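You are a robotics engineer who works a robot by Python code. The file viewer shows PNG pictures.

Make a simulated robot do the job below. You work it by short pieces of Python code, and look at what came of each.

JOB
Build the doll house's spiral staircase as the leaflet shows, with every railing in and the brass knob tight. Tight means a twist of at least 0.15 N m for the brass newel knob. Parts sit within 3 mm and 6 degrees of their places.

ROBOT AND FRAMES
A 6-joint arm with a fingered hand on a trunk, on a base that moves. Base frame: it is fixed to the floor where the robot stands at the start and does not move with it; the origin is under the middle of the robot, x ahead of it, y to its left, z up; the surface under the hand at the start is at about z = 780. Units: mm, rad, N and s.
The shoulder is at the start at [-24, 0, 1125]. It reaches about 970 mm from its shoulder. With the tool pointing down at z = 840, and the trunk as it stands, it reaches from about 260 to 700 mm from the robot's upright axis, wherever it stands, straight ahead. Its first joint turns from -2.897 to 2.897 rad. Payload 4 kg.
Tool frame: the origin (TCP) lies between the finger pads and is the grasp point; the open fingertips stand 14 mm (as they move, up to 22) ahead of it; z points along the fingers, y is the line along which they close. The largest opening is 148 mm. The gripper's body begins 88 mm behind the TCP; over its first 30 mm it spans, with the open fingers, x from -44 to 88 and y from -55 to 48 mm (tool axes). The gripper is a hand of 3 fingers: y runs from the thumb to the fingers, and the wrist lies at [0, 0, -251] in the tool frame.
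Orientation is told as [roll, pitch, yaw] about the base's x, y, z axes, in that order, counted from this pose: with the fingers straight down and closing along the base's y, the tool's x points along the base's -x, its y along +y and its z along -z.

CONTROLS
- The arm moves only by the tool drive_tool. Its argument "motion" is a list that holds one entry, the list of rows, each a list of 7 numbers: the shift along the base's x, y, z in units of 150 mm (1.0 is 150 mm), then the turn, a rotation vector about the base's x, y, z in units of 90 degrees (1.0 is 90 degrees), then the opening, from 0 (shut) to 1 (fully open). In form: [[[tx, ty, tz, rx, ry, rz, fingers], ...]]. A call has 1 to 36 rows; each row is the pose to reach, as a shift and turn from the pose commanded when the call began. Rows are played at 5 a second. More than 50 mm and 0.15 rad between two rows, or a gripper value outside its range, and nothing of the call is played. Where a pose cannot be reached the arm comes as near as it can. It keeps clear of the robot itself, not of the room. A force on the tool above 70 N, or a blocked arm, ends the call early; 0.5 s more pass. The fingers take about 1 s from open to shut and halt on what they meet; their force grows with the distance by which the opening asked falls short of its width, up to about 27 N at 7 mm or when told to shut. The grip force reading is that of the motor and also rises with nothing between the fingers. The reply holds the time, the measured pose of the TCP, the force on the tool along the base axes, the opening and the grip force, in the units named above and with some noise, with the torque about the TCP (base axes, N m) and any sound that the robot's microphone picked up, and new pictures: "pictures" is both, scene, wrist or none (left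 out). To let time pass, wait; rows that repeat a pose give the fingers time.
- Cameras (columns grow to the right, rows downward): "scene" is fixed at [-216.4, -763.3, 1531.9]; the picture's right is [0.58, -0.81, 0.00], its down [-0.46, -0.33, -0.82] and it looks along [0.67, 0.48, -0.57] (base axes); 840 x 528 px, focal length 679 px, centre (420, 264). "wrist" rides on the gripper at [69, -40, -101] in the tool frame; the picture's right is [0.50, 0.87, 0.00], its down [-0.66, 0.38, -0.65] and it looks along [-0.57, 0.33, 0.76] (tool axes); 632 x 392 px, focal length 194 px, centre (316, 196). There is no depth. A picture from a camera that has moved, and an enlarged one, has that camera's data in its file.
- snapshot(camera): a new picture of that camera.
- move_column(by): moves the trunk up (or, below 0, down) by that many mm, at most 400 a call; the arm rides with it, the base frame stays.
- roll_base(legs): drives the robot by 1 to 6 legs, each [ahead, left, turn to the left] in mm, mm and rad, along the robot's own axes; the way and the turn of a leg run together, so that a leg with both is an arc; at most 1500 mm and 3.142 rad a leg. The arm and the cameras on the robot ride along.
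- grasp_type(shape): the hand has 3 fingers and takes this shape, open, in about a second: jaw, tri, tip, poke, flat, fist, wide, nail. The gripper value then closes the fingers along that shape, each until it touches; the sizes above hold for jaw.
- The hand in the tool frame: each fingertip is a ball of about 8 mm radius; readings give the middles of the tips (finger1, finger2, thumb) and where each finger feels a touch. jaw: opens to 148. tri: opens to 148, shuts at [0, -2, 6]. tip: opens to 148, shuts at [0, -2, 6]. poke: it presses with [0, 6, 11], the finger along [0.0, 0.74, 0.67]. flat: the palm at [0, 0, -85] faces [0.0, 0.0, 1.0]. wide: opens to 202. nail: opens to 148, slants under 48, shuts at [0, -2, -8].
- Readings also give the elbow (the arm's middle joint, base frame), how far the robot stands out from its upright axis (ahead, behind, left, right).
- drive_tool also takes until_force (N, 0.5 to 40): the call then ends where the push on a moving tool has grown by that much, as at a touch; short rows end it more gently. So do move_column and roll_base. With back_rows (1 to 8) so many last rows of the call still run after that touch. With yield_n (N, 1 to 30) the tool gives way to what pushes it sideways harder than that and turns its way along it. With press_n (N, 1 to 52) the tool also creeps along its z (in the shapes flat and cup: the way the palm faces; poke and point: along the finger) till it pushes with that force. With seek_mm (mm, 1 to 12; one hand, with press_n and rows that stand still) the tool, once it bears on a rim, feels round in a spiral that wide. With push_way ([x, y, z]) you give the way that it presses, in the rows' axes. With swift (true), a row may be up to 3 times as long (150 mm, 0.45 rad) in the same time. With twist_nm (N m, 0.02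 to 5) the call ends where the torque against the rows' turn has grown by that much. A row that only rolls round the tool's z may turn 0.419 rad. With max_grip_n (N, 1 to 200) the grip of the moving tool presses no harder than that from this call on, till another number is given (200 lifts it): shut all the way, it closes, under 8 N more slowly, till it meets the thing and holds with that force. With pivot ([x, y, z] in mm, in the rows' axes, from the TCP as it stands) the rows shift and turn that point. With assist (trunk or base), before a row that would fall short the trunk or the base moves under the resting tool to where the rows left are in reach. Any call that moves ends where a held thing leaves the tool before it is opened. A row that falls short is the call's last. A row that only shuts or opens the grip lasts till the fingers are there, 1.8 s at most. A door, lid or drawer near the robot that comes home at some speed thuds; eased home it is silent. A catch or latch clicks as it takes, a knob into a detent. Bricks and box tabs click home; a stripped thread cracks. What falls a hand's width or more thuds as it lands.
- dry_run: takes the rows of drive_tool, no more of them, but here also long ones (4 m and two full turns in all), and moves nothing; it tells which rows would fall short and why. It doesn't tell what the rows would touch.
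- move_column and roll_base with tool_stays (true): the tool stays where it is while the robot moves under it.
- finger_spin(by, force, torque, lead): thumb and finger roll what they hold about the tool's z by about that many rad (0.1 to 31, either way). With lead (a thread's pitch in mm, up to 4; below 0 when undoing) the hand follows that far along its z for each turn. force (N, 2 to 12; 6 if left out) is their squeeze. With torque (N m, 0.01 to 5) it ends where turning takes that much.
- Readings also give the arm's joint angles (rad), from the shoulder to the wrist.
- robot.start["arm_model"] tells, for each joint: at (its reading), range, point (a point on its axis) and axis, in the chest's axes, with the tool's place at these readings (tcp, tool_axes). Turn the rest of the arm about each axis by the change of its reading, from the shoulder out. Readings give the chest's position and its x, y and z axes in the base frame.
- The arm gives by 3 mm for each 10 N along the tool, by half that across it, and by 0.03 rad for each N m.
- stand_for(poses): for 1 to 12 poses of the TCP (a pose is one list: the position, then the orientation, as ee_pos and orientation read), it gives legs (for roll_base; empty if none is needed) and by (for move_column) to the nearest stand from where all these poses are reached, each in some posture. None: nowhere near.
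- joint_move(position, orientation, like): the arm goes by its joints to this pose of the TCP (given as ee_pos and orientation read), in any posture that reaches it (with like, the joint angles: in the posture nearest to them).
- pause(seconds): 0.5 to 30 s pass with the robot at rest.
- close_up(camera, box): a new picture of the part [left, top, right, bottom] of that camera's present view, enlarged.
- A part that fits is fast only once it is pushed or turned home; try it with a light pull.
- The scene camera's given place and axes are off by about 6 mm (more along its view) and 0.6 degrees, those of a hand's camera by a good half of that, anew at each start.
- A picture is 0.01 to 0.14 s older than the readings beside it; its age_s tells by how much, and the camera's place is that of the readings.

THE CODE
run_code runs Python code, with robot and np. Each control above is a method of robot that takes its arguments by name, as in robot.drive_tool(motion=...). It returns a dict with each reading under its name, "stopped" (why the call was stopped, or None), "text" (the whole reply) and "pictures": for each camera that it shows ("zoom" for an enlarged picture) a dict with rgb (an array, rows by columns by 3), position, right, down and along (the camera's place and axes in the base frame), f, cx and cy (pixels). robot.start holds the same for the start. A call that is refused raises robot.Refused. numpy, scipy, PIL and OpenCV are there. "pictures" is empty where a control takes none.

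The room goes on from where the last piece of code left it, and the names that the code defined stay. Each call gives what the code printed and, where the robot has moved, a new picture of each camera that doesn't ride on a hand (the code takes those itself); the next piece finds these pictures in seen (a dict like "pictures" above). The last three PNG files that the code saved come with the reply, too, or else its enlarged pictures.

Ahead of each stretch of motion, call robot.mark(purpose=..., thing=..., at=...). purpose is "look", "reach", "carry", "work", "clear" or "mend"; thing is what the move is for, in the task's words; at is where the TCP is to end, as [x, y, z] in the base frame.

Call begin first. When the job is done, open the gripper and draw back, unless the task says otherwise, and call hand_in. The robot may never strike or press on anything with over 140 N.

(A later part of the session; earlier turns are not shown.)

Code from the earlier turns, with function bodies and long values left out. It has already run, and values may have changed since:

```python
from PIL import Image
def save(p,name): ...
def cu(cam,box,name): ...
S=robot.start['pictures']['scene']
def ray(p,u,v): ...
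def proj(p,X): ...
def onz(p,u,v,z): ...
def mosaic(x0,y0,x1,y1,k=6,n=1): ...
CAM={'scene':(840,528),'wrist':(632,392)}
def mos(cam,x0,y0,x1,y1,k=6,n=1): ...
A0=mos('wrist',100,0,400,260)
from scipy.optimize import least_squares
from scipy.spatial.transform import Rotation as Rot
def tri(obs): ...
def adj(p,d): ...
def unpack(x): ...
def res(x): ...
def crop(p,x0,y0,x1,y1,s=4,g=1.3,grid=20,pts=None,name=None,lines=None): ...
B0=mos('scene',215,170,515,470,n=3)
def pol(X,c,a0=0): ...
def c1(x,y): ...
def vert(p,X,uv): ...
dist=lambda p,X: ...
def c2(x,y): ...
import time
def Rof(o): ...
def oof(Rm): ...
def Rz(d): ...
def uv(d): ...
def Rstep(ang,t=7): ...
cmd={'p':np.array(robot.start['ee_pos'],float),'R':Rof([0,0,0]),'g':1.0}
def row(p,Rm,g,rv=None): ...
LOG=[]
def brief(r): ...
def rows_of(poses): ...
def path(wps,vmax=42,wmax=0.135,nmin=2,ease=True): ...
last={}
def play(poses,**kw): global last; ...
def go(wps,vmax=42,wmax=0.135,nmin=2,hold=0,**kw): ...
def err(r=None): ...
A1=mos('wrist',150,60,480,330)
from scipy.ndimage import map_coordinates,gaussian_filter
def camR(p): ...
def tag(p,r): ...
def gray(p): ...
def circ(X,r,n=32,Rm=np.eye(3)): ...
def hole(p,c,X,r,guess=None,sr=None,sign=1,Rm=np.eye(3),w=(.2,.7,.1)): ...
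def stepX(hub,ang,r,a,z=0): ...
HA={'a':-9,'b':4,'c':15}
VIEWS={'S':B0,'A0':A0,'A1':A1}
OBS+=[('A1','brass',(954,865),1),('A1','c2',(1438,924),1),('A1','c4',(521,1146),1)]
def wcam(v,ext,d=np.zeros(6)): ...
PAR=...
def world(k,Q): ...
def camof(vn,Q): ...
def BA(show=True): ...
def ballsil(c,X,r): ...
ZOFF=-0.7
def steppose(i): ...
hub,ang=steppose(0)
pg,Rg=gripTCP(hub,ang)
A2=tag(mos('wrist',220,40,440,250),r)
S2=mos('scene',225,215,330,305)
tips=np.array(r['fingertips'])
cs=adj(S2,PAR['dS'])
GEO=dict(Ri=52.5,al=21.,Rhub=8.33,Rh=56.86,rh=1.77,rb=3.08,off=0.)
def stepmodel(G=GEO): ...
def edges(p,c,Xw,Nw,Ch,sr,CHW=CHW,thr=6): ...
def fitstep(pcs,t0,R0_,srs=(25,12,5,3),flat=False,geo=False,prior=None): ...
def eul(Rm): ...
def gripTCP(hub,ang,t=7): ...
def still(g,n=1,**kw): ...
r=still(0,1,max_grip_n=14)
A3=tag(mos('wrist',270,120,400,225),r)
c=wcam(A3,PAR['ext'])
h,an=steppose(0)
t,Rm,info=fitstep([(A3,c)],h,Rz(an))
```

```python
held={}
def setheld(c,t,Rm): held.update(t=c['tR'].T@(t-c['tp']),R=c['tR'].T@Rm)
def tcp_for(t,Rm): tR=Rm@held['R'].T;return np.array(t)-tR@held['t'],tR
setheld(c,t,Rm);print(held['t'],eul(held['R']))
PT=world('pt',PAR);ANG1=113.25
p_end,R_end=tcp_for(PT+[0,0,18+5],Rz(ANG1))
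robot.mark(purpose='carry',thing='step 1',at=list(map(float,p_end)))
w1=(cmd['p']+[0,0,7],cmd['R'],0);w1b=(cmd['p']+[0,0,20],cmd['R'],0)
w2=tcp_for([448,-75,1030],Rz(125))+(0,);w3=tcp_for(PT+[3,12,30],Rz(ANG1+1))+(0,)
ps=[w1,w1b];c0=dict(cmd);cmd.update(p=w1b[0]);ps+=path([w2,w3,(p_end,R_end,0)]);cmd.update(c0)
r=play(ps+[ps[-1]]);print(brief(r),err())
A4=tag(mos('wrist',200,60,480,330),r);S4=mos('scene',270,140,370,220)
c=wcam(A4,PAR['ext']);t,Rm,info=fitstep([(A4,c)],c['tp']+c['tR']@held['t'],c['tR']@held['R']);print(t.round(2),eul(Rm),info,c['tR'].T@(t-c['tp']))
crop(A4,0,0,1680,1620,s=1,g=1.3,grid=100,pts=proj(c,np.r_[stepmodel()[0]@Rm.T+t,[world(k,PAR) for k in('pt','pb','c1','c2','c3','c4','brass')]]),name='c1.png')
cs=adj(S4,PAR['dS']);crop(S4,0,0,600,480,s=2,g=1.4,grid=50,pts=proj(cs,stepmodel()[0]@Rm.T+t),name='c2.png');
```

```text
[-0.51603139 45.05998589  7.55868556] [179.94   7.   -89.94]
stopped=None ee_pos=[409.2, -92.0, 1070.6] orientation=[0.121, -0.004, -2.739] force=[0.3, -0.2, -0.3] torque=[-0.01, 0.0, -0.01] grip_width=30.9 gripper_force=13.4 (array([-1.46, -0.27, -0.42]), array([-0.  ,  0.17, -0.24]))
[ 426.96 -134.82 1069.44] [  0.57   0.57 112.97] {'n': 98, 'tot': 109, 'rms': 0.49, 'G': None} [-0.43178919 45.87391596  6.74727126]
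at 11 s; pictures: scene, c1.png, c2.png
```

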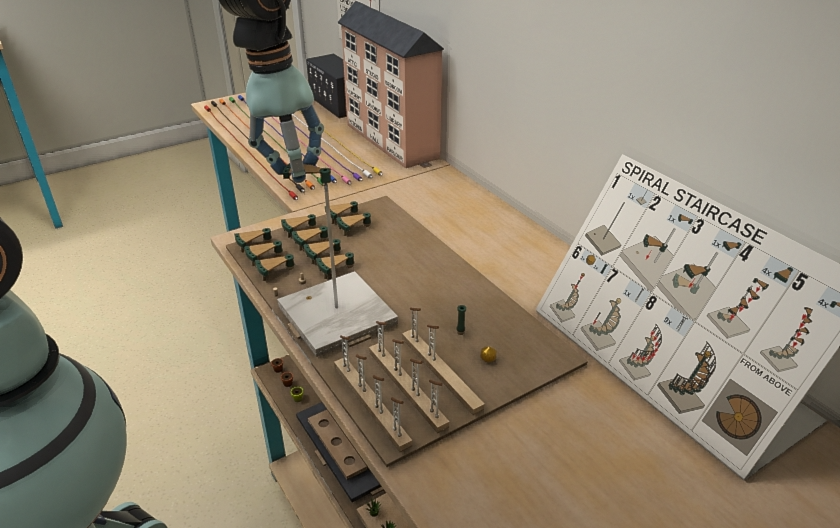

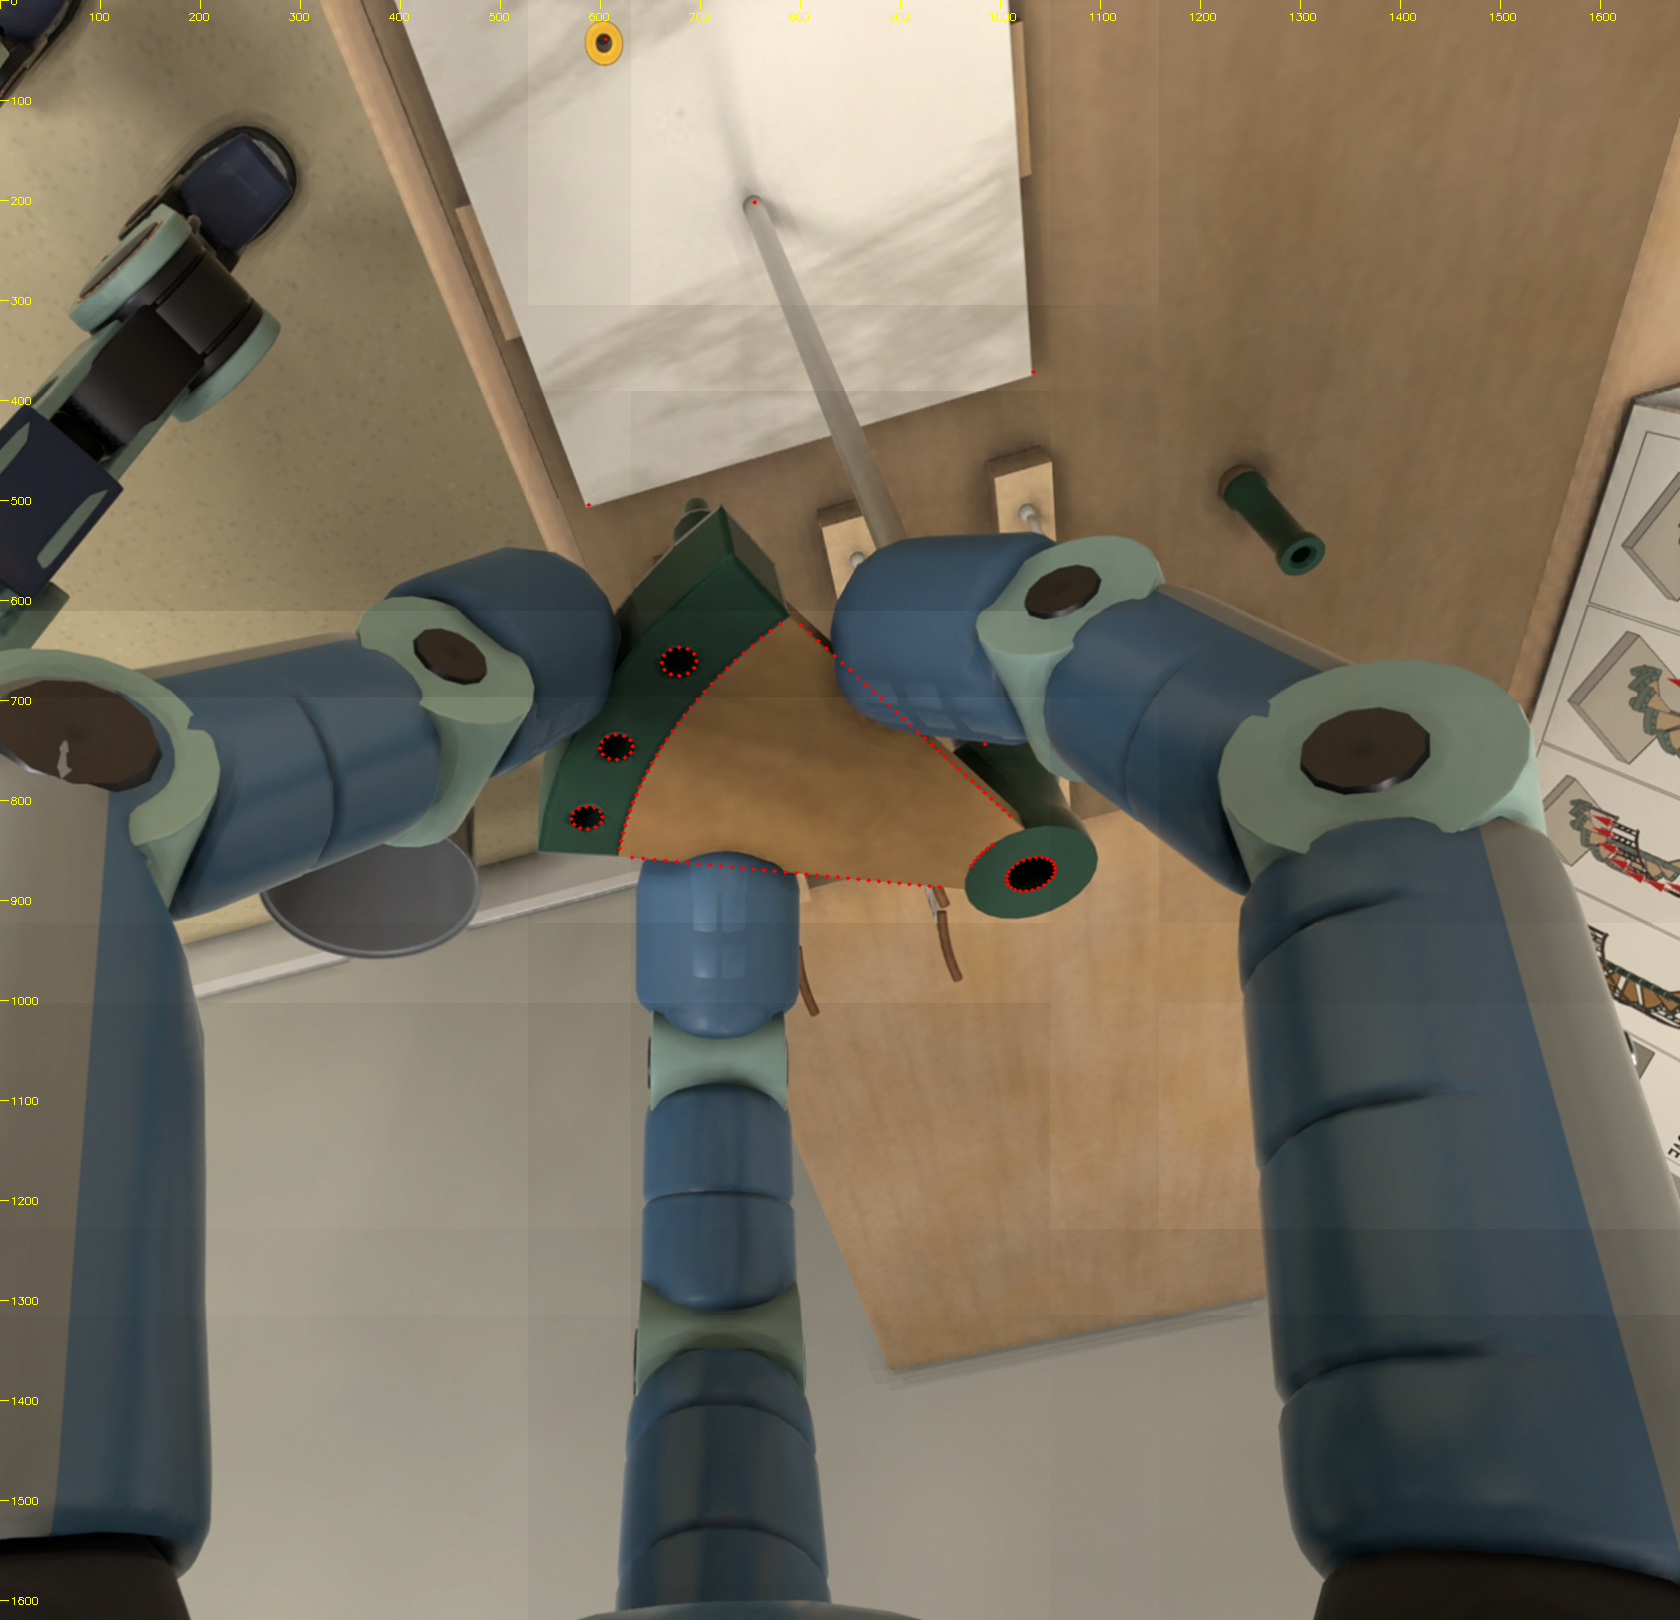

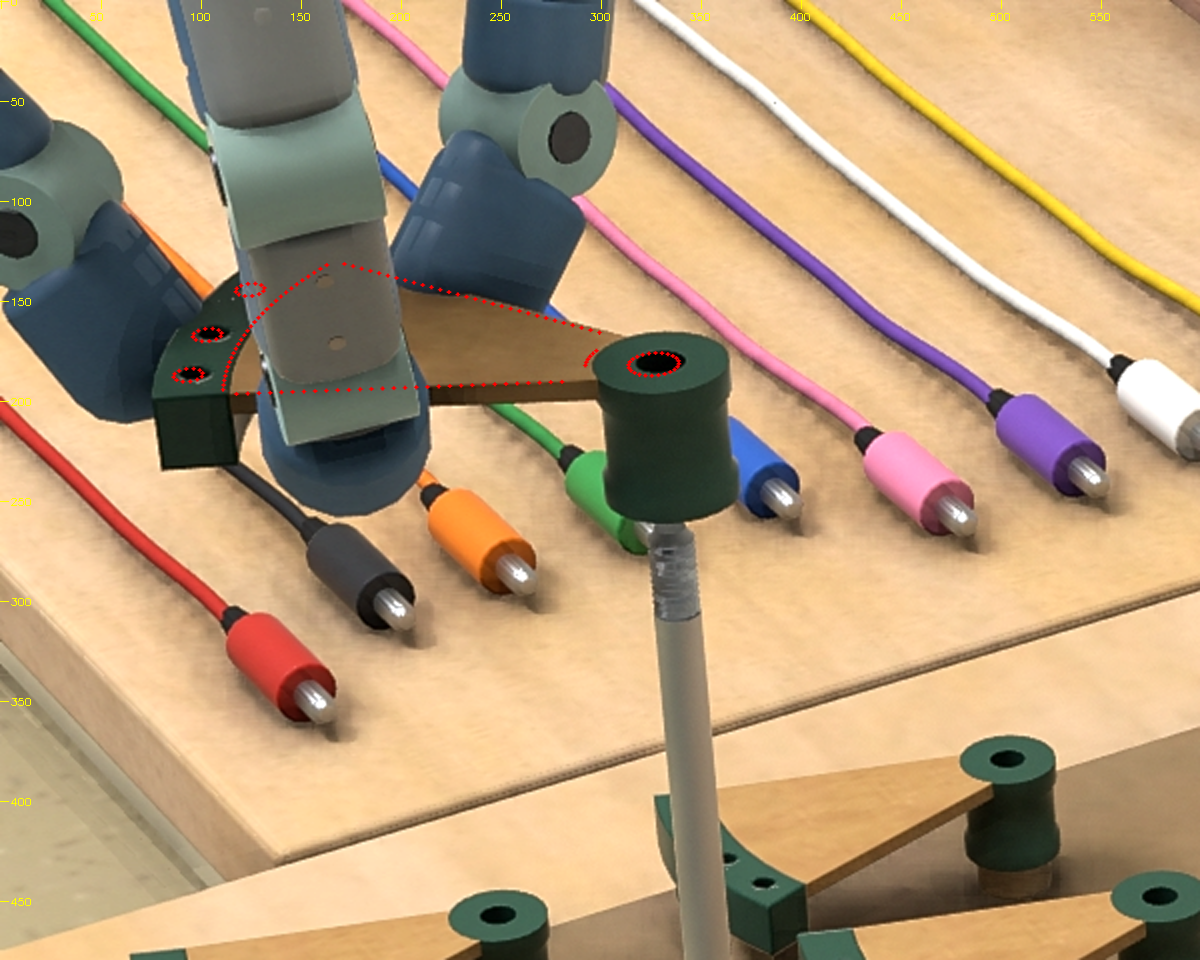

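```python
PAR['rp']=np.array([2.78])
def T6(x): return x[:3],Rot.from_rotvec([x[3],x[4],0]).as_matrix()@Rot.from_rotvec([0,0,x[5]]).as_matrix()
def X6(t,Rm):
    z=Rm[:,2];ax=np.cross([0,0,1],z);s=np.linalg.norm(ax);rv=ax*(np.arcsin(min(s,1))/s if s>1e-9 else 1);M=Rot.from_rotvec(-rv).as_matrix()@Rm
    return np.r_[t,rv[:2],np.arctan2(M[1,0],M[0,0])]
SM=stepmodel();ST=np.cross(SM[1],[0,0,1.])
# feature: f(Q,c)->(X,Nin,T,Ch)
def f_step(key):
    def f(Q,c):
        t,Rm=T6(Q[key]);return SM[0]@Rm.T+t,SM[1]@Rm.T,ST@Rm.T,SM[2]
    return f
def f_tray(i):
    def f(Q,c):
        s=Q[f's{i}'];Rm=Rz(s[2]);return SM[0]@Rm.T+np.r_[s[:2],Q['zt']],SM[1]@Rm.T,ST@Rm.T,SM[2]
    return f
_s=np.linspace(-.47,.47,24)
def f_base(Q,c):
    B=Q['base'];X=[];N=[];T=[]
    for k in range(4):
        n=uv(B[3]+90*k);t=uv(B[3]+90*k+90);X.append(B[:3]+n*B[4]/2+np.outer(_s,t)*B[4]);N.append(np.tile(-n,(24,1)));T.append(np.tile(t,(24,1)))
    return np.vstack(X),np.vstack(N),np.vstack(T),np.full(96,2)
_a=np.linspace(0,2*np.pi,20,endpoint=False);_C=np.c_[np.cos(_a),np.sin(_a),0*_a]
PAR['rbr']=np.array([4.9])
def f_brass(Q,c): return world('brass',Q)+Q['rbr'][0]*_C,_C,np.cross(_C,[0,0,1.]),np.full(20,2)
def f_pole(h0=3,h1=222,n=40):
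    hs=np.linspace(h0,h1,n)
    def f(Q,c):
        p0=world('pb',Q);ax=(world('pt',Q)-p0)/Q['ph'][0];d=p0-c['position'];e=np.cross(d,ax);e/=np.linalg.norm(e);A=p0+np.outer(hs,ax);r=Q['rp'][0]
        return np.vstack([A+r*e,A-r*e]),np.vstack([np.tile(-e,(n,1)),np.tile(e,(n,1))]),np.tile(ax,(2*n,1)),np.full(2*n,-1)
    return f
CHW=np.array([[1,0,-.8],[-.2,1,.2],[0,0,1.],[0,0,0]])
def measure(p,c,X,Nw,Tw,Ch,sr,mask=None,thr=5):
    G=gray(p);U=proj(c,X);T=proj(c,X+.01*Tw)-U;N=np.c_[T[:,1],-T[:,0]];N/=np.linalg.norm(N,axis=1)[:,None]
    N*=np.sign((N*(proj(c,X+.01*Nw)-U)).sum(1))[:,None]
    s=np.arange(-sr,sr+.01,.25);Q=U[:,None]+s[None,:,None]*N[:,None]
    samp=lambda Q:np.stack([map_coordinates(G[...,k],[Q[...,1],Q[...,0]],order=1,mode='nearest') for k in range(3)],-1)
    d=samp(Q+N[:,None])-samp(Q-N[:,None])
    g=np.where((Ch<0)[:,None],np.linalg.norm(d,axis=2)/1.7,(d*CHW[Ch][:,None]).sum(2));j=g.argmax(1);m=g.max(1)
    ok=(m>np.where(Ch==0,2*thr,thr))&(j>0)&(j<len(s)-1)&(U[:,0]>sr)&(U[:,1]>sr)&(U[:,0]<G.shape[1]-sr)&(U[:,1]<G.shape[0]-sr)&((X-c['position'])@c['along']>10)
    if mask is not None: ok&=mask(U,p)
    return U+s[j][:,None]*N,N,ok
def rawpx(U,p): k=p['f']/(194.2 if p['cam']=='wrist' else 678.6);return (U-[p['cx'],p['cy']])/k+np.array(CAM[p['cam']])/2
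def m_free(U,p): return rawpx(U,p)[:,1]<141
EOBS=[]  # dict(v,f,mask,sig,E,N,ok)
def addE(v,f,mask=None,sig=1.):
    e=dict(v=v,f=f,mask=mask,sig=sig);EOBS.append(e);return e
def remeasure(es,sr):
    for e in es:
        c=camof(e['v'],PAR);e['E'],e['N'],e['ok']=measure(VIEWS[e['v']],c,*e['f'](PAR,c),sr*(1 if VIEWS[e['v']]['cam']=='wrist' else .6) if sr>4 else sr,e['mask'])
def eres(e,Q,c): 
    q=((proj(c,e['f'](Q,c)[0])-e['E'])*e['N']).sum(1)[e['ok']];return q
def solve(free,es,pts=(),fs=1.,prior=None,cov=False):
    idx=np.cumsum([0]+[len(PAR[k]) for k in free]);Q=dict(PAR)
    def un(x):
        Q.update({k:x[idx[i]:idx[i+1]] for i,k in enumerate(free)});return Q
    vs=sorted(set(e['v'] for e in es)|set(o[0] for o in pts));byv={v:[o for o in pts if o[0]==v] for v in vs}
    def res(x):
        Q=un(x);cs={v:camof(v,Q) for v in vs};r=[]
        for e in es:
            q=eres(e,Q,cs[e['v']]);r.append(np.sign(q)*fs*np.sqrt(np.log1p((q/fs)**2))/e['sig'])
        for v,os_ in byv.items():
            if os_:
                e=(proj(cs[v],np.array([world(o[1],Q) for o in os_]))-np.array([o[2] for o in os_]))/np.array([o[3] for o in os_])[:,None];r.append((e/(1+(e/2)**2)**.25).ravel())
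        for k in free:
            if k=='dS': r.append(Q[k]/[6,6,6,.01,.01,.01])
            elif k=='ext': r.append(Q[k]/[3,3,3,.006,.006,.006])
            elif k=='ptilt': r.append(Q[k]/.3)
            elif k[0]=='d' and k[1:] in VIEWS: r.append(Q[k]/[.6,.6,.6,.0015,.0015,.0015])
        if prior: r.append(prior(Q))
        return np.concatenate(r)
    s=least_squares(res,np.concatenate([PAR[k] for k in free]),x_scale='jac',max_nfev=25);PAR.update({k:v.copy() for k,v in un(s.x).items()})
    sd=np.sqrt(np.diag(np.linalg.pinv(s.jac.T@s.jac)));return {k:sd[idx[i]:idx[i+1]] for i,k in enumerate(free)}
def report(es):
    for e in es:
        q=eres(e,PAR,camof(e['v'],PAR));g=np.abs(q)<1.5;print(' ',e['v'],e['f'].__qualname__.split('.')[0],f"{g.sum()}/{len(q)} rms {np.sqrt(np.mean(q[g]**2)) if g.any() else 0:.2f}",end=';')
    print()
def addview(n,p):
    VIEWS[n]=p
    if p['cam']=='wrist': PAR['d'+n]=np.zeros(6)
A4=tag(mos('wrist',220,0,440,230),last);addview('A4',A4);addview('S4',S4);addview('A2',A2)
PAR['H4']=X6(t,Rm)
e4=[addE('A4',f_base,m_free),addE('A4',f_brass,m_free),addE('A4',f_pole(),m_free),addE('A4',f_step('H4')),addE('S4',f_step('H4'))]
for sr in(8,4,3):
    remeasure(e4,sr);solve(['dA4','H4'],e4,fs=max(1,sr/4))
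report(e4);print(PAR['dA4'],PAR['H4'])
e2=[addE('A2',f_tray(0)),addE('A2',f_tray(1))]
for sr in(14,6,3):
    remeasure(e2,sr);solve(['dA2'],e2,fs=max(1,sr/4))
for v in('S','A0'):
    addE(v,f_base);addE(v,f_brass);addE(v,f_pole())
for v,ii in(('S',(0,1,2,3,4,8)),('A0',(0,1,3,4,8)),('A1',(0,1,5))):
    for i in ii: addE(v,f_tray(i),sig=1.5)
addE('A1',f_base);addE('A1',f_brass)
t0=time.time()
def GBA(n=2):
    for it in range(n):
        remeasure(EOBS,3);free=[k for k in PAR if not k.startswith('tmp')];sd=solve(free,EOBS,OBS)
    for k in free:
        if k in('dS','ext','base','ph','zt','Rh','brass','ptilt','rp','rbr','zm') or k[0] in'dH': print(k,PAR[k].round(4 if k[0] in'deH' else 2),'+-',sd[k].round(3))
    report(EOBS)
GBA();print(time.time()-t0)
print('hub-pole',PAR['H4'][:3]-world('pt',PAR),np.degrees(PAR['H4'][3:]))
```

```text
A4 f_base 90/90 rms 0.40;  A4 f_brass 20/20 rms 0.66;  A4 f_pole 53/54 rms 0.62;  A4 f_step 104/113 rms 0.56;  S4 f_step 94/95 rms 0.47;
[ 1.28386601  0.007118   -0.79035499  0.00028047  0.00165082  0.00097031] [ 428.41562909 -134.50564053 1068.85280224   -0.00837617    0.00400667    1.97280133]
dS [-4.1147 -4.2407  3.9923 -0.0084  0.0057  0.0001] +- [2.472 2.233 2.694 0.    0.    0.004]
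ext [-2.8534 -0.5021 -0.0965  0.0054  0.0022  0.0013] +- [0.433 0.631 2.633 0.001 0.001 0.004]
base [ 427.78 -133.62  809.74  -21.68  151.09] +- [0.415 0.439 2.651 0.207 0.081]
ph [236.96] +- [0.223]
zt [816.7] +- [2.651]
Rh [56.79] +- [0.028]
brass [56.67 98.25] +- [0.061 0.212]
zm [789.9] +- [2.845]
ptilt [-0.03  0.24] +- [0.156 0.141]
dA0 [-0.0582  0.2255 -0.8571 -0.0003 -0.0001 -0.0003] +- [0.567 0.566 0.333 0.001 0.001 0.001]
dA1 [-0.7744 -0.0371  0.5204  0.     -0.     -0.0011] +- [0.357 0.349 0.317 0.001 0.001 0.001]
rp [2.93] +- [0.018]
rbr [4.94] +- [0.034]
dA4 [ 0.4268  0.5158 -0.4575 -0.0001  0.0006  0.0007] +- [0.444 0.444 0.326 0.001 0.001 0.001]
dA2 [ 0.4512 -0.6621  0.7586  0.0007 -0.0004  0.0007] +- [0.356 0.352 0.318 0.001 0.001 0.001]
H4 [ 427.6821 -134.3615 1069.8993   -0.0121    0.0054    1.9738] +- [0.423 0.457 2.641 0.002 0.002 0.004]
  A4 f_base 90/90 rms 0.24;  A4 f_brass 20/20 rms 0.37;  A4 f_pole 54/54 rms 0.33;  A4 f_step 104/113 rms 0.50;  S4 f_step 94/95 rms 0.41;  A2 f_tray 142/152 rms 0.48;  A2 f_tray 120/141 rms 0.45;  S f_base 91/94 rms 0.23;  S f_brass 20/20 rms 0.48;  S f_pole 75/79 rms 0.58;  A0 f_base 95/95 rms 0.31;  A0 f_brass 20/20 rms 0.35;  A0 f_pole 74/75 rms 0.26;  S f_tray 156/156 rms 0.29;  S f_tray 156/156 rms 0.31;  S f_tray 156/156 rms 0.30;  S f_tray 126/126 rms 0.30;  S f_tray 146/146 rms 0.29;  S f_tray 156/156 rms 0.32;  A0 f_tray 150/150 rms 0.38;  A0 f_tray 151/154 rms 0.33;  A0 f_tray 124/126 rms 0.33;  A0 f_tray 152/156 rms 0.44;  A0 f_tray 150/155 rms 0.40;  A1 f_tray 112/119 rms 0.46;  A1 f_tray 126/147 rms 0.48;  A1 f_tray 154/156 rms 0.44;  A1 f_base 85/85 rms 0.25;  A1 f_brass 18/20 rms 0.43;
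19.330262899398804
hub-pole [-0.06437326 -0.98399498 23.20216033] [ -0.69130892   0.30983665 113.08911801]
at 11 s; pictures: 195_zoom.png, 196_zoom.png, 197_zoom.png
```

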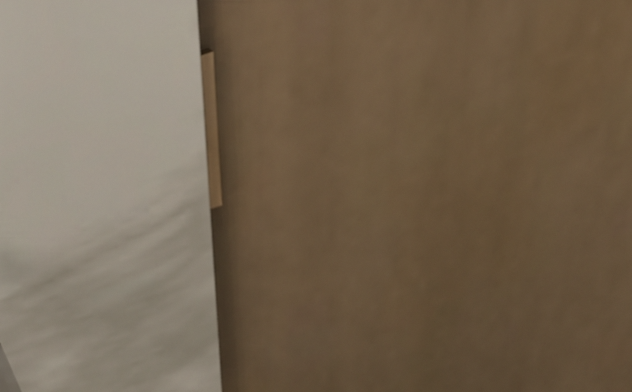

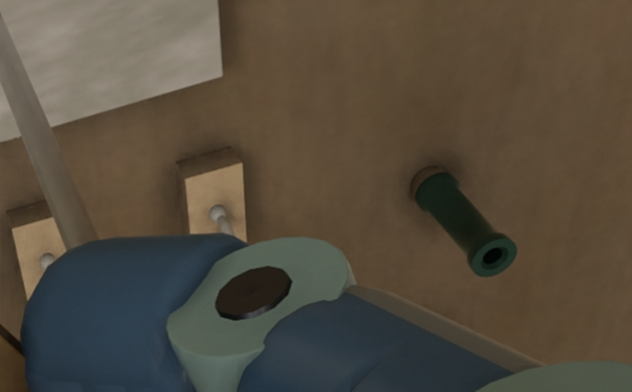

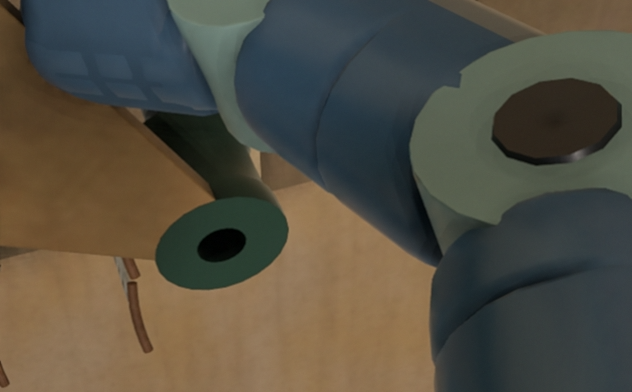

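```python
def shifted(tc,Rc,td,Rd):
    """commanded TCP pose that takes the held part from (tc,Rc) to (td,Rd)"""
    D=Rd@Rc.T;return np.array(td)+D@(cmd['p']-tc),D@cmd['R']
def poleat(z):
    p0=world('pb',PAR);p1=world('pt',PAR);return p0+(p1-p0)*(z-p0[2])/(p1[2]-p0[2])
tc,Rc=T6(PAR['H4']);zt_=world('pt',PAR)[2]
p1,R1=shifted(tc,Rc,poleat(zt_+18+2.5),Rz(ANG1))
robot.mark(purpose='carry',thing='step 1',at=list(map(float,p1+[0,0,-239])))
ps=[(p1,R1,0)]*2+[(p1+[0,0,-z],R1,0) for z in(2,4,6,9,13,18,23)]
r=play(ps,until_force=3);print(brief(r),err(),r.get('touch'))
A5=tag(mos('wrist',220,0,440,230),r);S5=mos('scene',270,150,370,230)
crop(A5,300,700,1100,1380,s=1,g=1.3,grid=100,name='c1.png');crop(S5,0,0,600,480,s=1,g=1.4,grid=50,name='c2.png');
```

```text
STOPPED stopped in row 9: the force on the tool changed by as much as was asked; the commanded pose now lies on the row's line, as far along as the tool got
stopped=stopped in row 9: the force on the tool changed by as much as was asked; the commanded pose now lies on the row's line, as far along as the tool got ee_pos=[409.0, -89.3, 1048.7] orientation=[0.111, 0.007, -2.731] force=[-0.3, 0.3, 1.6] torque=[-0.03, -0.06, 0.03] grip_width=31.3 gripper_force=13.8 (array([0., 0., 0.]), array([0., 0., 0.])) [[14.0, 10.2, 4.9], [-14.8, 10.4, 4.8], [0.0, -16.3, 4.5]]
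at 14 s; pictures: scene, c1.png, c2.png
```

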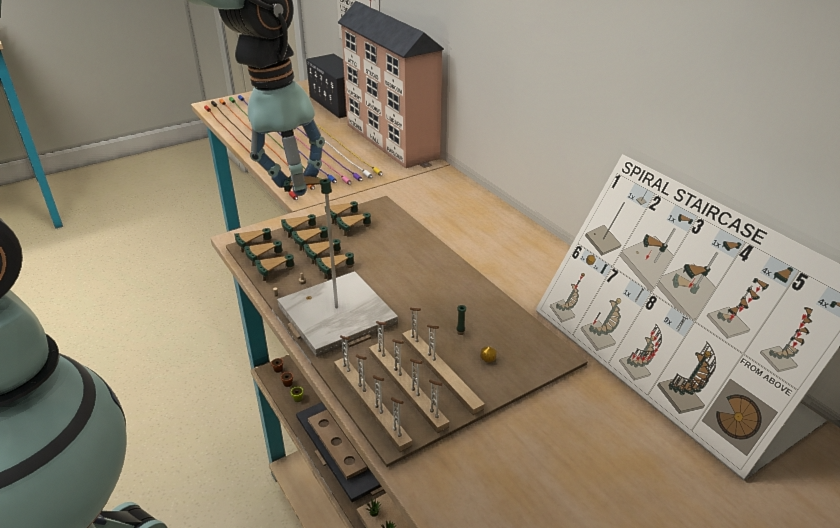

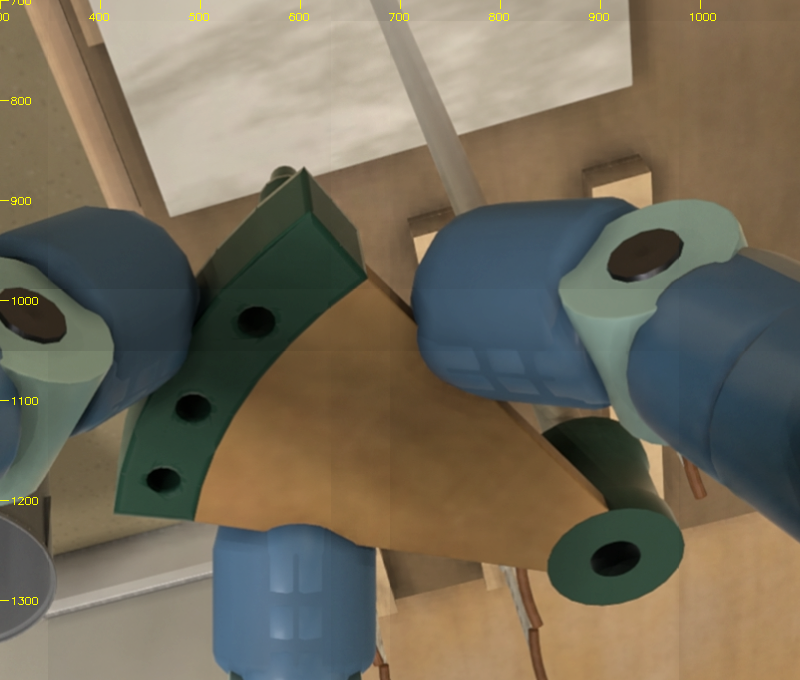

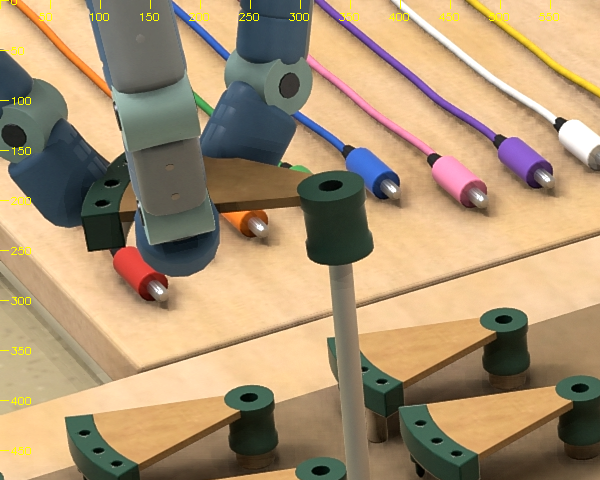

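```python
cnt=[5]
def local(A,Sv,keep=False,extra=(),stepguess=None):
    n=cnt[0];cnt[0]+=1;an,sn,hn=f'A{n}',f'S{n}',f'H{n}'
    addview(an,A);c=camof(an,PAR)
    t,Rm,info=fitstep([(A,c)],*(stepguess or (c['tp']+c['tR']@held['t'],c['tR']@held['R'])))
    tl,Rl=c['tR'].T@(t-c['tp']),c['tR'].T@Rm
    mk=lambda v,f,mask=None,sig=1.:dict(v=v,f=f,mask=mask,sig=sig)
    es=[mk(an,f_base,m_free),mk(an,f_brass,m_free),mk(an,f_pole(),m_free)]+[mk(an,f,m) for f,m in extra]
    for sr in(12,6,3):
        remeasure(es,sr);solve(['d'+an],es,fs=max(1,sr/4))
    c=camof(an,PAR);PAR[hn]=X6(c['tp']+c['tR']@tl,c['tR']@Rl);es.append(mk(an,f_step(hn)))
    if Sv is not None: addview(sn,Sv);es.append(mk(sn,f_step(hn)))
    for sr in(6,3):
        remeasure(es,sr);sd=solve(['d'+an,hn],es,fs=max(1,sr/4))
    report(es);c=camof(an,PAR);t,Rm=T6(PAR[hn]);setheld(c,t,Rm)
    if keep: EOBS.extend(es)
    else: del PAR[hn];PAR['tmp'+an]=PAR.pop('d'+an);del VIEWS[an]
    x=X6(t,Rm)
    print(' hub-pole',(t-poleat(t[2]))[:2].round(2),'z',t[2].round(2),'tilt,ang',np.degrees(x[3:]).round(2),'sd',sd[hn][:3].round(2),'inhand',held['t'].round(2),eul(held['R']),'tool-cmd',(c['tp']-cmd['p']).round(2))
    return t,Rm,c
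t,Rm,c=local(A5,S5,keep=True)
print(p1,oof(R1),cmd['p'])
```

```text
A5 f_base 78/78 rms 0.29;  A5 f_brass 20/20 rms 0.40;  A5 f_pole 47/47 rms 0.35;  A5 f_step 66/82 rms 0.63;  S5 f_step 19/27 rms 0.54;
 hub-pole [-0.65  0.4 ] z 1045.81 tilt,ang [  1.44   1.39 112.74] sd [0.12 0.15 0.13] inhand [-1.27 45.81  7.58] [-178.76    8.34  -89.17] tool-cmd [ 0.73 -0.66 -0.51]
[ 410.59074109  -90.78420911 1068.73752705] [ 0.11320665  0.008559   -2.7319954 ] [ 409.   -89.3 1048.7]
at 14 s; pictures: none, as the robot has not moved
```

```python
del EOBS[-5:]
def fitstep2(A,c,t,Rm):
    best=None
    for rx,dz in((0,0),(-2.5,0),(-5,0),(2.5,0),(0,2),(-2.5,2)):
        Rq=Rm@Rot.from_euler('y',-rx,degrees=True).as_matrix();piv=t+Rm@[45,0,0];tq=piv-Rq@[45,0,0]+[0,0,dz]
        o=fitstep([(A,c)],tq,Rq,srs=(25,20,12,6,4,3,3))
        if best is None or o[2]['n']>best[2]['n']: best=o
        if best[2]['n']>=112: break
    return best
c=camof('A5',PAR);t,Rm,info=fitstep2(A5,c,t,Rm);print(t,np.degrees(X6(t,Rm)[3:]),info)
crop(A5,350,820,1050,1350,s=2,g=1.3,grid=100,pts=proj(c,SM[0]@Rm.T+t),name='c1.png')
crop(S5,50,120,420,300,s=3,g=1.6,grid=50,pts=proj(camof('S5',PAR),SM[0]@Rm.T+t),name='c2.png');
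```

```text
[ 427.46973559 -132.40755188 1051.63808002] [ -3.97976835  -0.73920833 113.02134088] {'n': 97, 'tot': 109, 'rms': 0.48, 'G': None}
at 14 s; pictures: c1.png, c2.png
```

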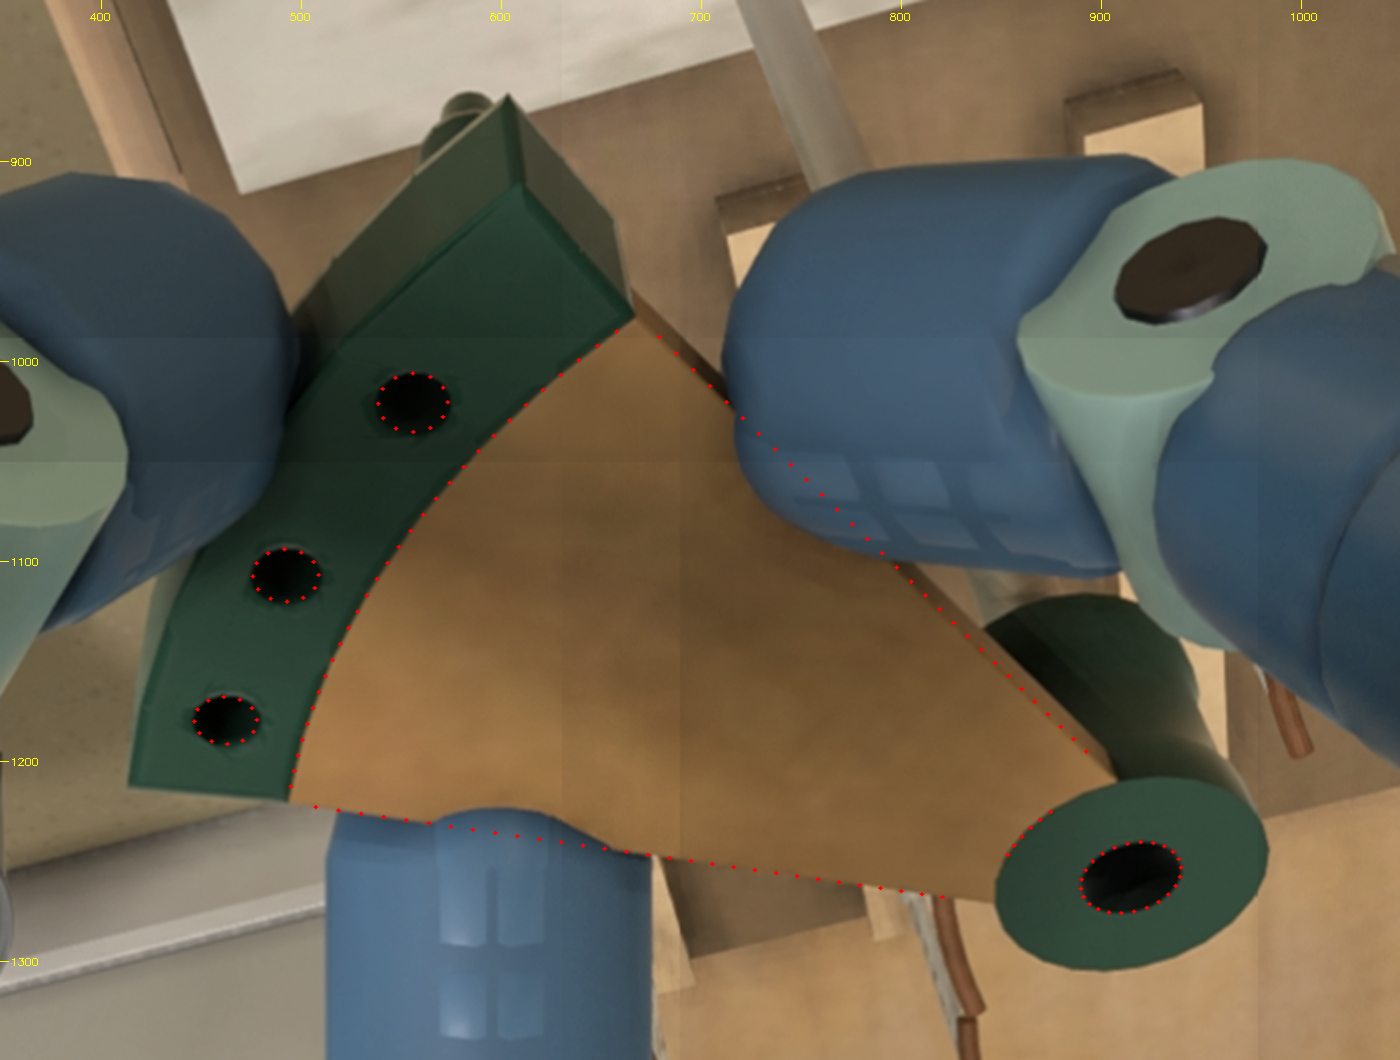

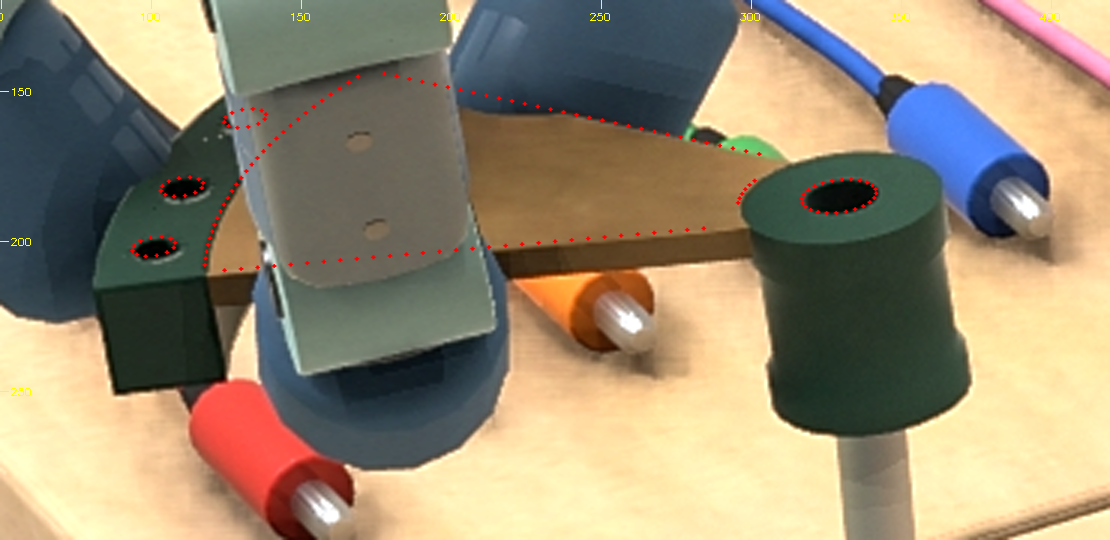

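```python
def local(A,Sv,keep=False,extra=(),stepguess=None,quiet=False):
    n=cnt[0];cnt[0]+=1;an,sn,hn=f'A{n}',f'S{n}',f'H{n}'
    addview(an,A);c=camof(an,PAR)
    t,Rm,info=fitstep2(A,c,*(stepguess or (c['tp']+c['tR']@held['t'],c['tR']@held['R'])))
    tl,Rl=c['tR'].T@(t-c['tp']),c['tR'].T@Rm
    mk=lambda v,f,mask=None,sig=1.:dict(v=v,f=f,mask=mask,sig=sig)
    es=[mk(an,f_base,m_free),mk(an,f_brass,m_free),mk(an,f_pole(),m_free)]+[mk(an,f,m) for f,m in extra]
    for sr in(12,6,3):
        remeasure(es,sr);solve(['d'+an],es,fs=max(1,sr/4))
    c=camof(an,PAR);PAR[hn]=X6(c['tp']+c['tR']@tl,c['tR']@Rl);es.append(mk(an,f_step(hn)))
    if Sv is not None: addview(sn,Sv);es.append(mk(sn,f_step(hn)))
    for sr in(8,4,3):
        remeasure(es,sr);sd=solve(['d'+an,hn],es,fs=max(1,sr/4))
    report(es);c=camof(an,PAR);t,Rm=T6(PAR[hn]);setheld(c,t,Rm)
    if keep: EOBS.extend(es)
    else: del PAR[hn];del PAR['d'+an];del VIEWS[an];VIEWS.pop(sn,None)
    x=X6(t,Rm);m=t-9*Rm[:,2];u=uv(np.degrees(x[5]));v=np.cross([0,0,1],u);o=m-poleat(m[2])
    ball=np.array([[21,12,6],[-21,12,6],[0,-24,6.]]);bz=((ball-held['t'])@held['R'])[:,2]
    print(f' hubmid-pole rad {o@u:.2f} tan {o@v:.2f} z {t[2]:.2f} rimup {np.degrees(Rm[2,0]):.2f} roll {np.degrees(Rm[2,1]):.2f} ang {np.degrees(x[5])%360:.2f} sd',sd[hn][:3].round(2),'lean',np.degrees(np.arccos(-c['tR'][2,2])).round(1),'inhand',held['t'].round(2),'ballz',bz.round(1),'tool-cmd',(c['tp']-cmd['p']).round(2))
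    return t,Rm,c
for k in('H5','dA5'): PAR.pop(k,None)
for k in('A5','S5'): VIEWS.pop(k,None)
def hubbox(t,w=50,h=30):
    u=proj(S,t);return int(u[0]-w),int(u[1]-h),int(u[0]+w),int(u[1]+h)
def look(keep=False,extra=(),show=True):
    global AL,SL
    AL=tag(mos('wrist',220,0,440,230),last);c=wcam(AL,PAR['ext']);SL=mos('scene',*hubbox(c['tp']+c['tR']@held['t']))
    t,Rm,c=local(AL,SL,keep,extra)
    i1=crop(AL,300,500,1100,1380,s=1,g=1.3,grid=0,pts=proj(c,SM[0]@Rm.T+t));i2=crop(SL,0,0,600,360,s=1,g=1.5,grid=0)
    im=np.zeros((880,1400,3),np.uint8);im[:,:800]=i1;im[:360,800:]=i2
    Image.fromarray(im).resize((1050,660),Image.LANCZOS).save('c1.png')
    return t,Rm,c
cmd.update(p=np.r_[p1[:2],1049.2],R=R1)
t,Rm,c=local(A5,S5,stepguess=(t,Rm))
m=t-11*Rm[:,2]
Rd=Rz(ANG1)@Rot.from_euler('y',0.7,degrees=True).as_matrix()
p2,R2=shifted(m,Rm,poleat(m[2]),Rd)
robot.mark(purpose='mend',thing='step 1',at=list(map(float,p2)))
r=go([(p2,R2,0)],nmin=3,hold=2);print(brief(r),r['mean force'],r['touch'])
t,Rm,c=look()
```

```text
A6 f_base 78/78 rms 0.23;  A6 f_brass 20/20 rms 0.37;  A6 f_pole 47/47 rms 0.35;  A6 f_step 102/115 rms 0.49;  S6 f_step 101/102 rms 0.46;
 hubmid-pole rad 0.11 tan 0.09 z 1051.52 rimup -3.96 roll 0.74 ang 113.10 sd [0.1  0.12 0.08] lean 6.4 inhand [-0.65 46.13  1.77] ballz [-5.2 -6.1 -7.2] tool-cmd [-0.87  0.57 -1.07]
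stopped=None ee_pos=[409.7, -90.8, 1051.7] orientation=[0.058, 0.021, -2.733] force=[-0.5, -0.2, -0.7] torque=[0.0, 0.0, 0.03] grip_width=31.3 gripper_force=14.2 [-0.44, -0.1, -0.03] [[15.2, 10.1, 4.8], [-14.9, 10.4, 5.0], [0.0, -16.2, 5.3]]
  A7 f_base 71/71 rms 0.25;  A7 f_brass 20/20 rms 0.43;  A7 f_pole 44/44 rms 0.31;  A7 f_step 108/117 rms 0.57;  S7 f_step 110/111 rms 0.45;
 hubmid-pole rad -0.30 tan -0.10 z 1050.02 rimup 0.75 roll 0.10 ang 113.16 sd [0.1  0.12 0.08] lean 3.5 inhand [-0.39 46.44  3.29] ballz [-4.6 -5.6 -7.7] tool-cmd [-0.82  0.48 -1.17]
at 15 s; pictures: scene, c1.png
```

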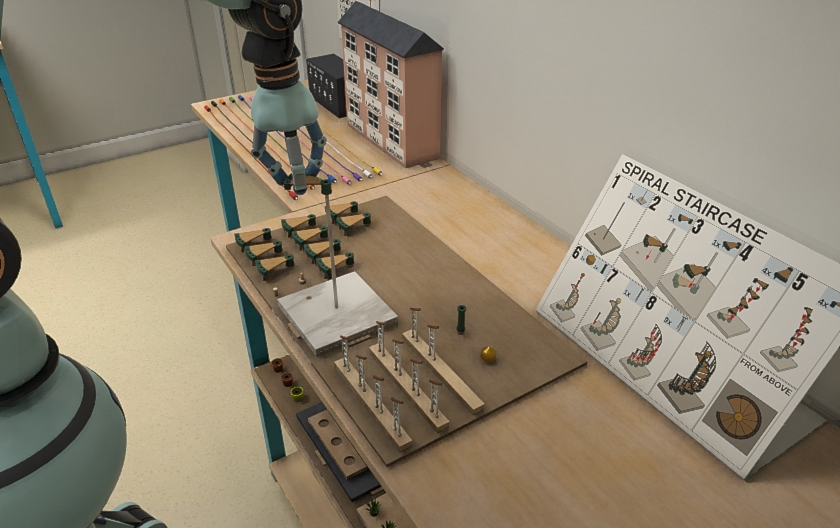

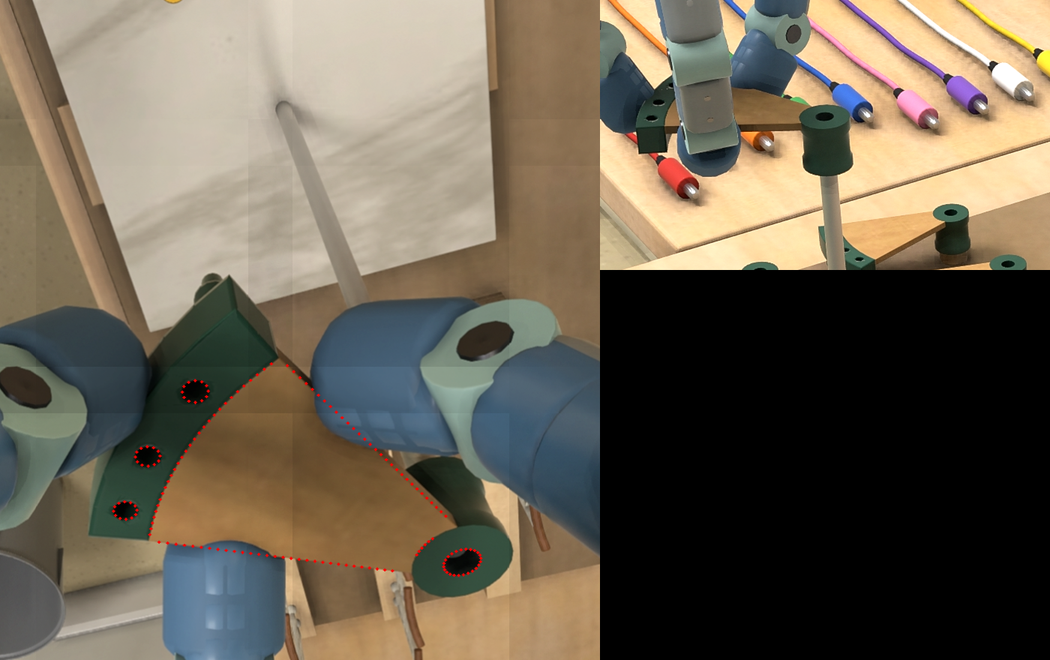

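```python
def play(poses,**kw):
    global last
    for i in range(0,len(poses),36):
        ch=poses[i:i+36];c0=dict(cmd);off=np.array(last['ee_pos'])-cmd['p']
        r=robot.drive_tool(motion=[rows_of(ch)],**kw);last=r
        if any(k in kw for k in('press_n','yield_n','seek_mm')):
            cmd.update(p=np.array(r['ee_pos'],float)-off,R=Rof(r['orientation']),g=ch[-1][2])
        elif r['stopped']:
            al=[(c0['p'],c0['R'])]+[q[:2] for q in ch];m=np.array(r['ee_pos'])-off;mR=Rof(r['orientation']);best=None
            for j in range(len(ch)):
                rv=Rot.from_matrix(al[j+1][1]@al[j][1].T).as_rotvec()
                for f in np.linspace(0,1,41):
                    q=al[j][0]+f*(al[j+1][0]-al[j][0]);qR=Rot.from_rotvec(f*rv).as_matrix()@al[j][1]
                    d=np.linalg.norm(q-m)+50*Rot.from_matrix(qR@mR.T).magnitude()
                    if best is None or d<best[0]: best=(d,q,qR)
            cmd.update(p=best[1],R=best[2],g=ch[-1][2])
        else: cmd.update(p=ch[-1][0].copy(),R=ch[-1][1].copy(),g=ch[-1][2])
        LOG.append(({k:v for k,v in r.items() if k!='pictures'},dict(cmd)))
        if r['stopped']: break
    return r
def brief(r):
    s=r.get('stopped');return (('STOP '+s[:70]+' ') if s else '')+' '.join(f"{k}={r[k]}" for k in('t','ee_pos','force','mean force','torque','grip_width','gripper_force','sound','sounds') if k in r)
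def Rlev(ang,rimup=0): return Rz(ang)@Rot.from_euler('y',-rimup,degrees=True).as_matrix()
m=t-9*Rm[:,2];p2,R2=shifted(m,Rm,poleat(m[2])+0.1*uv(ANG1),Rlev(ANG1,0.3))
robot.mark(purpose='carry',thing='step 1',at=list(map(float,p2+[0,0,-222])))
r=play([(p2,R2,0)]+[(p2+[0,0,-z],R2,0) for z in(5,15,30,45,60)],until_force=2);print(brief(r))
t,Rm,c=look()
```

```text
STOP stopped in row 4: the force on the tool changed by as much as was aske t=16.8 ee_pos=[409.7, -90.6, 1033.1] force=[-0.2, 0.9, -0.1] torque=[0.0, 0.0, -0.04] grip_width=31.3 gripper_force=14.3
  A8 f_base 65/65 rms 0.24;  A8 f_brass 20/20 rms 0.41;  A8 f_pole 38/39 rms 0.29;  A8 f_step 89/104 rms 0.53;  S8 f_step 84/88 rms 0.41;
 hubmid-pole rad -0.17 tan -0.05 z 1031.34 rimup 0.26 roll -0.12 ang 112.88 sd [0.1  0.12 0.09] lean 4.1 inhand [-0.68 46.54  3.37] ballz [-4.6 -5.5 -7.6] tool-cmd [-0.38  0.47 -1.46]
at 17 s; pictures: scene, c1.png
```

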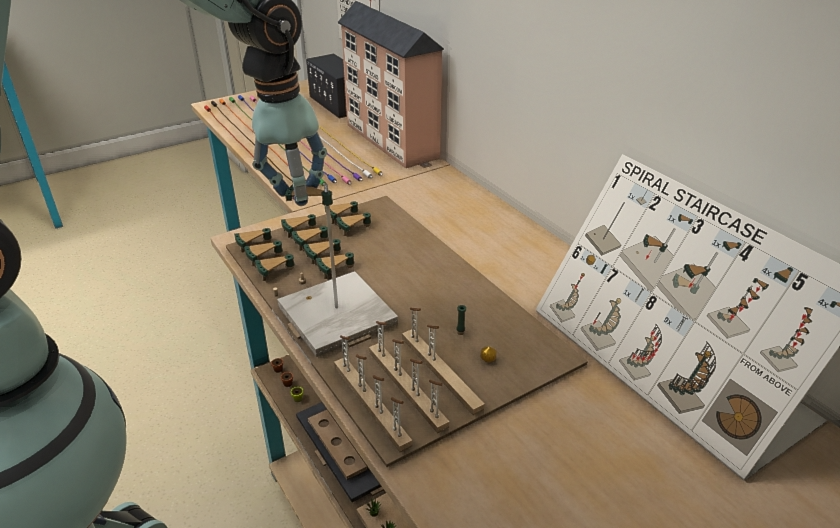

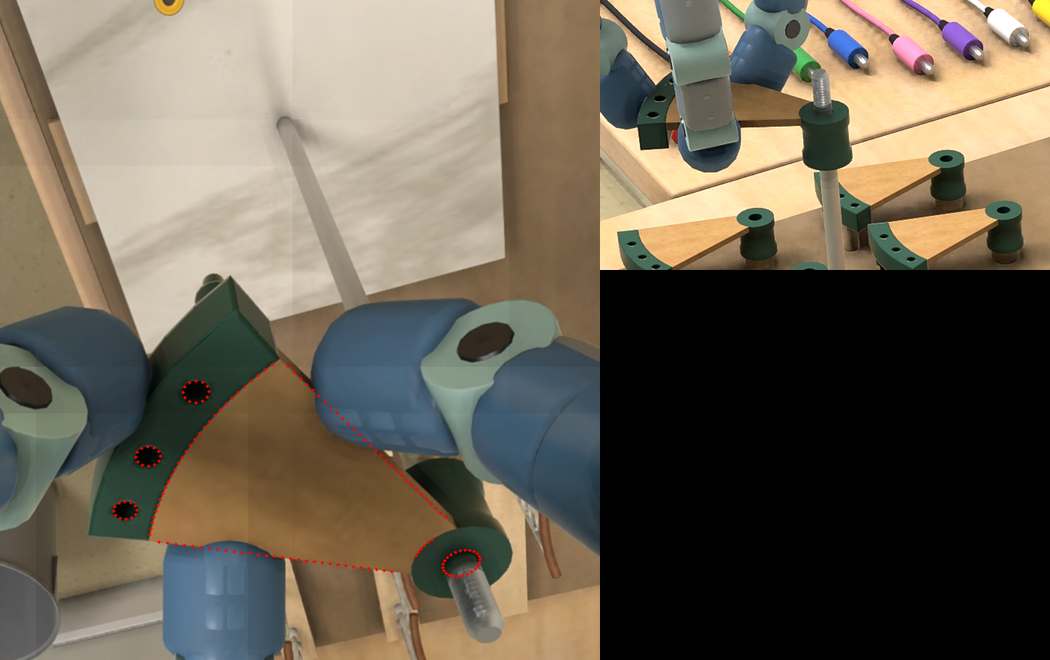

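```python
m=t-9*Rm[:,2];p2,R2=shifted(m,Rm,poleat(m[2])+0.05*uv(ANG1),Rlev(ANG1,0.2))
r=play([(p2+[0,0,-z],R2,0) for z in(3,8,13,18,23,28,33,38,43,48,53,58,63,68)],until_force=3.5);print(brief(r))
t,Rm,c=look()
```

```text
t=20.0 ee_pos=[408.5, -90.6, 962.5] force=[-0.4, -0.1, 0.1] torque=[0.03, -0.01, -0.06] grip_width=30.1 gripper_force=14.1
  A9 f_base 54/54 rms 0.26;  A9 f_brass 20/20 rms 0.37;  A9 f_pole 11/11 rms 0.46;  A9 f_step 90/99 rms 0.50;  S9 f_step 77/79 rms 0.33;
 hubmid-pole rad 0.06 tan -0.14 z 962.02 rimup 0.43 roll 0.18 ang 113.25 sd [0.1  0.1  0.08] lean 4.0 inhand [-0.66 47.02  3.55] ballz [-4.5 -5.6 -7.7] tool-cmd [-0.54  0.83 -2.56]
at 20 s; pictures: scene, c1.png
```

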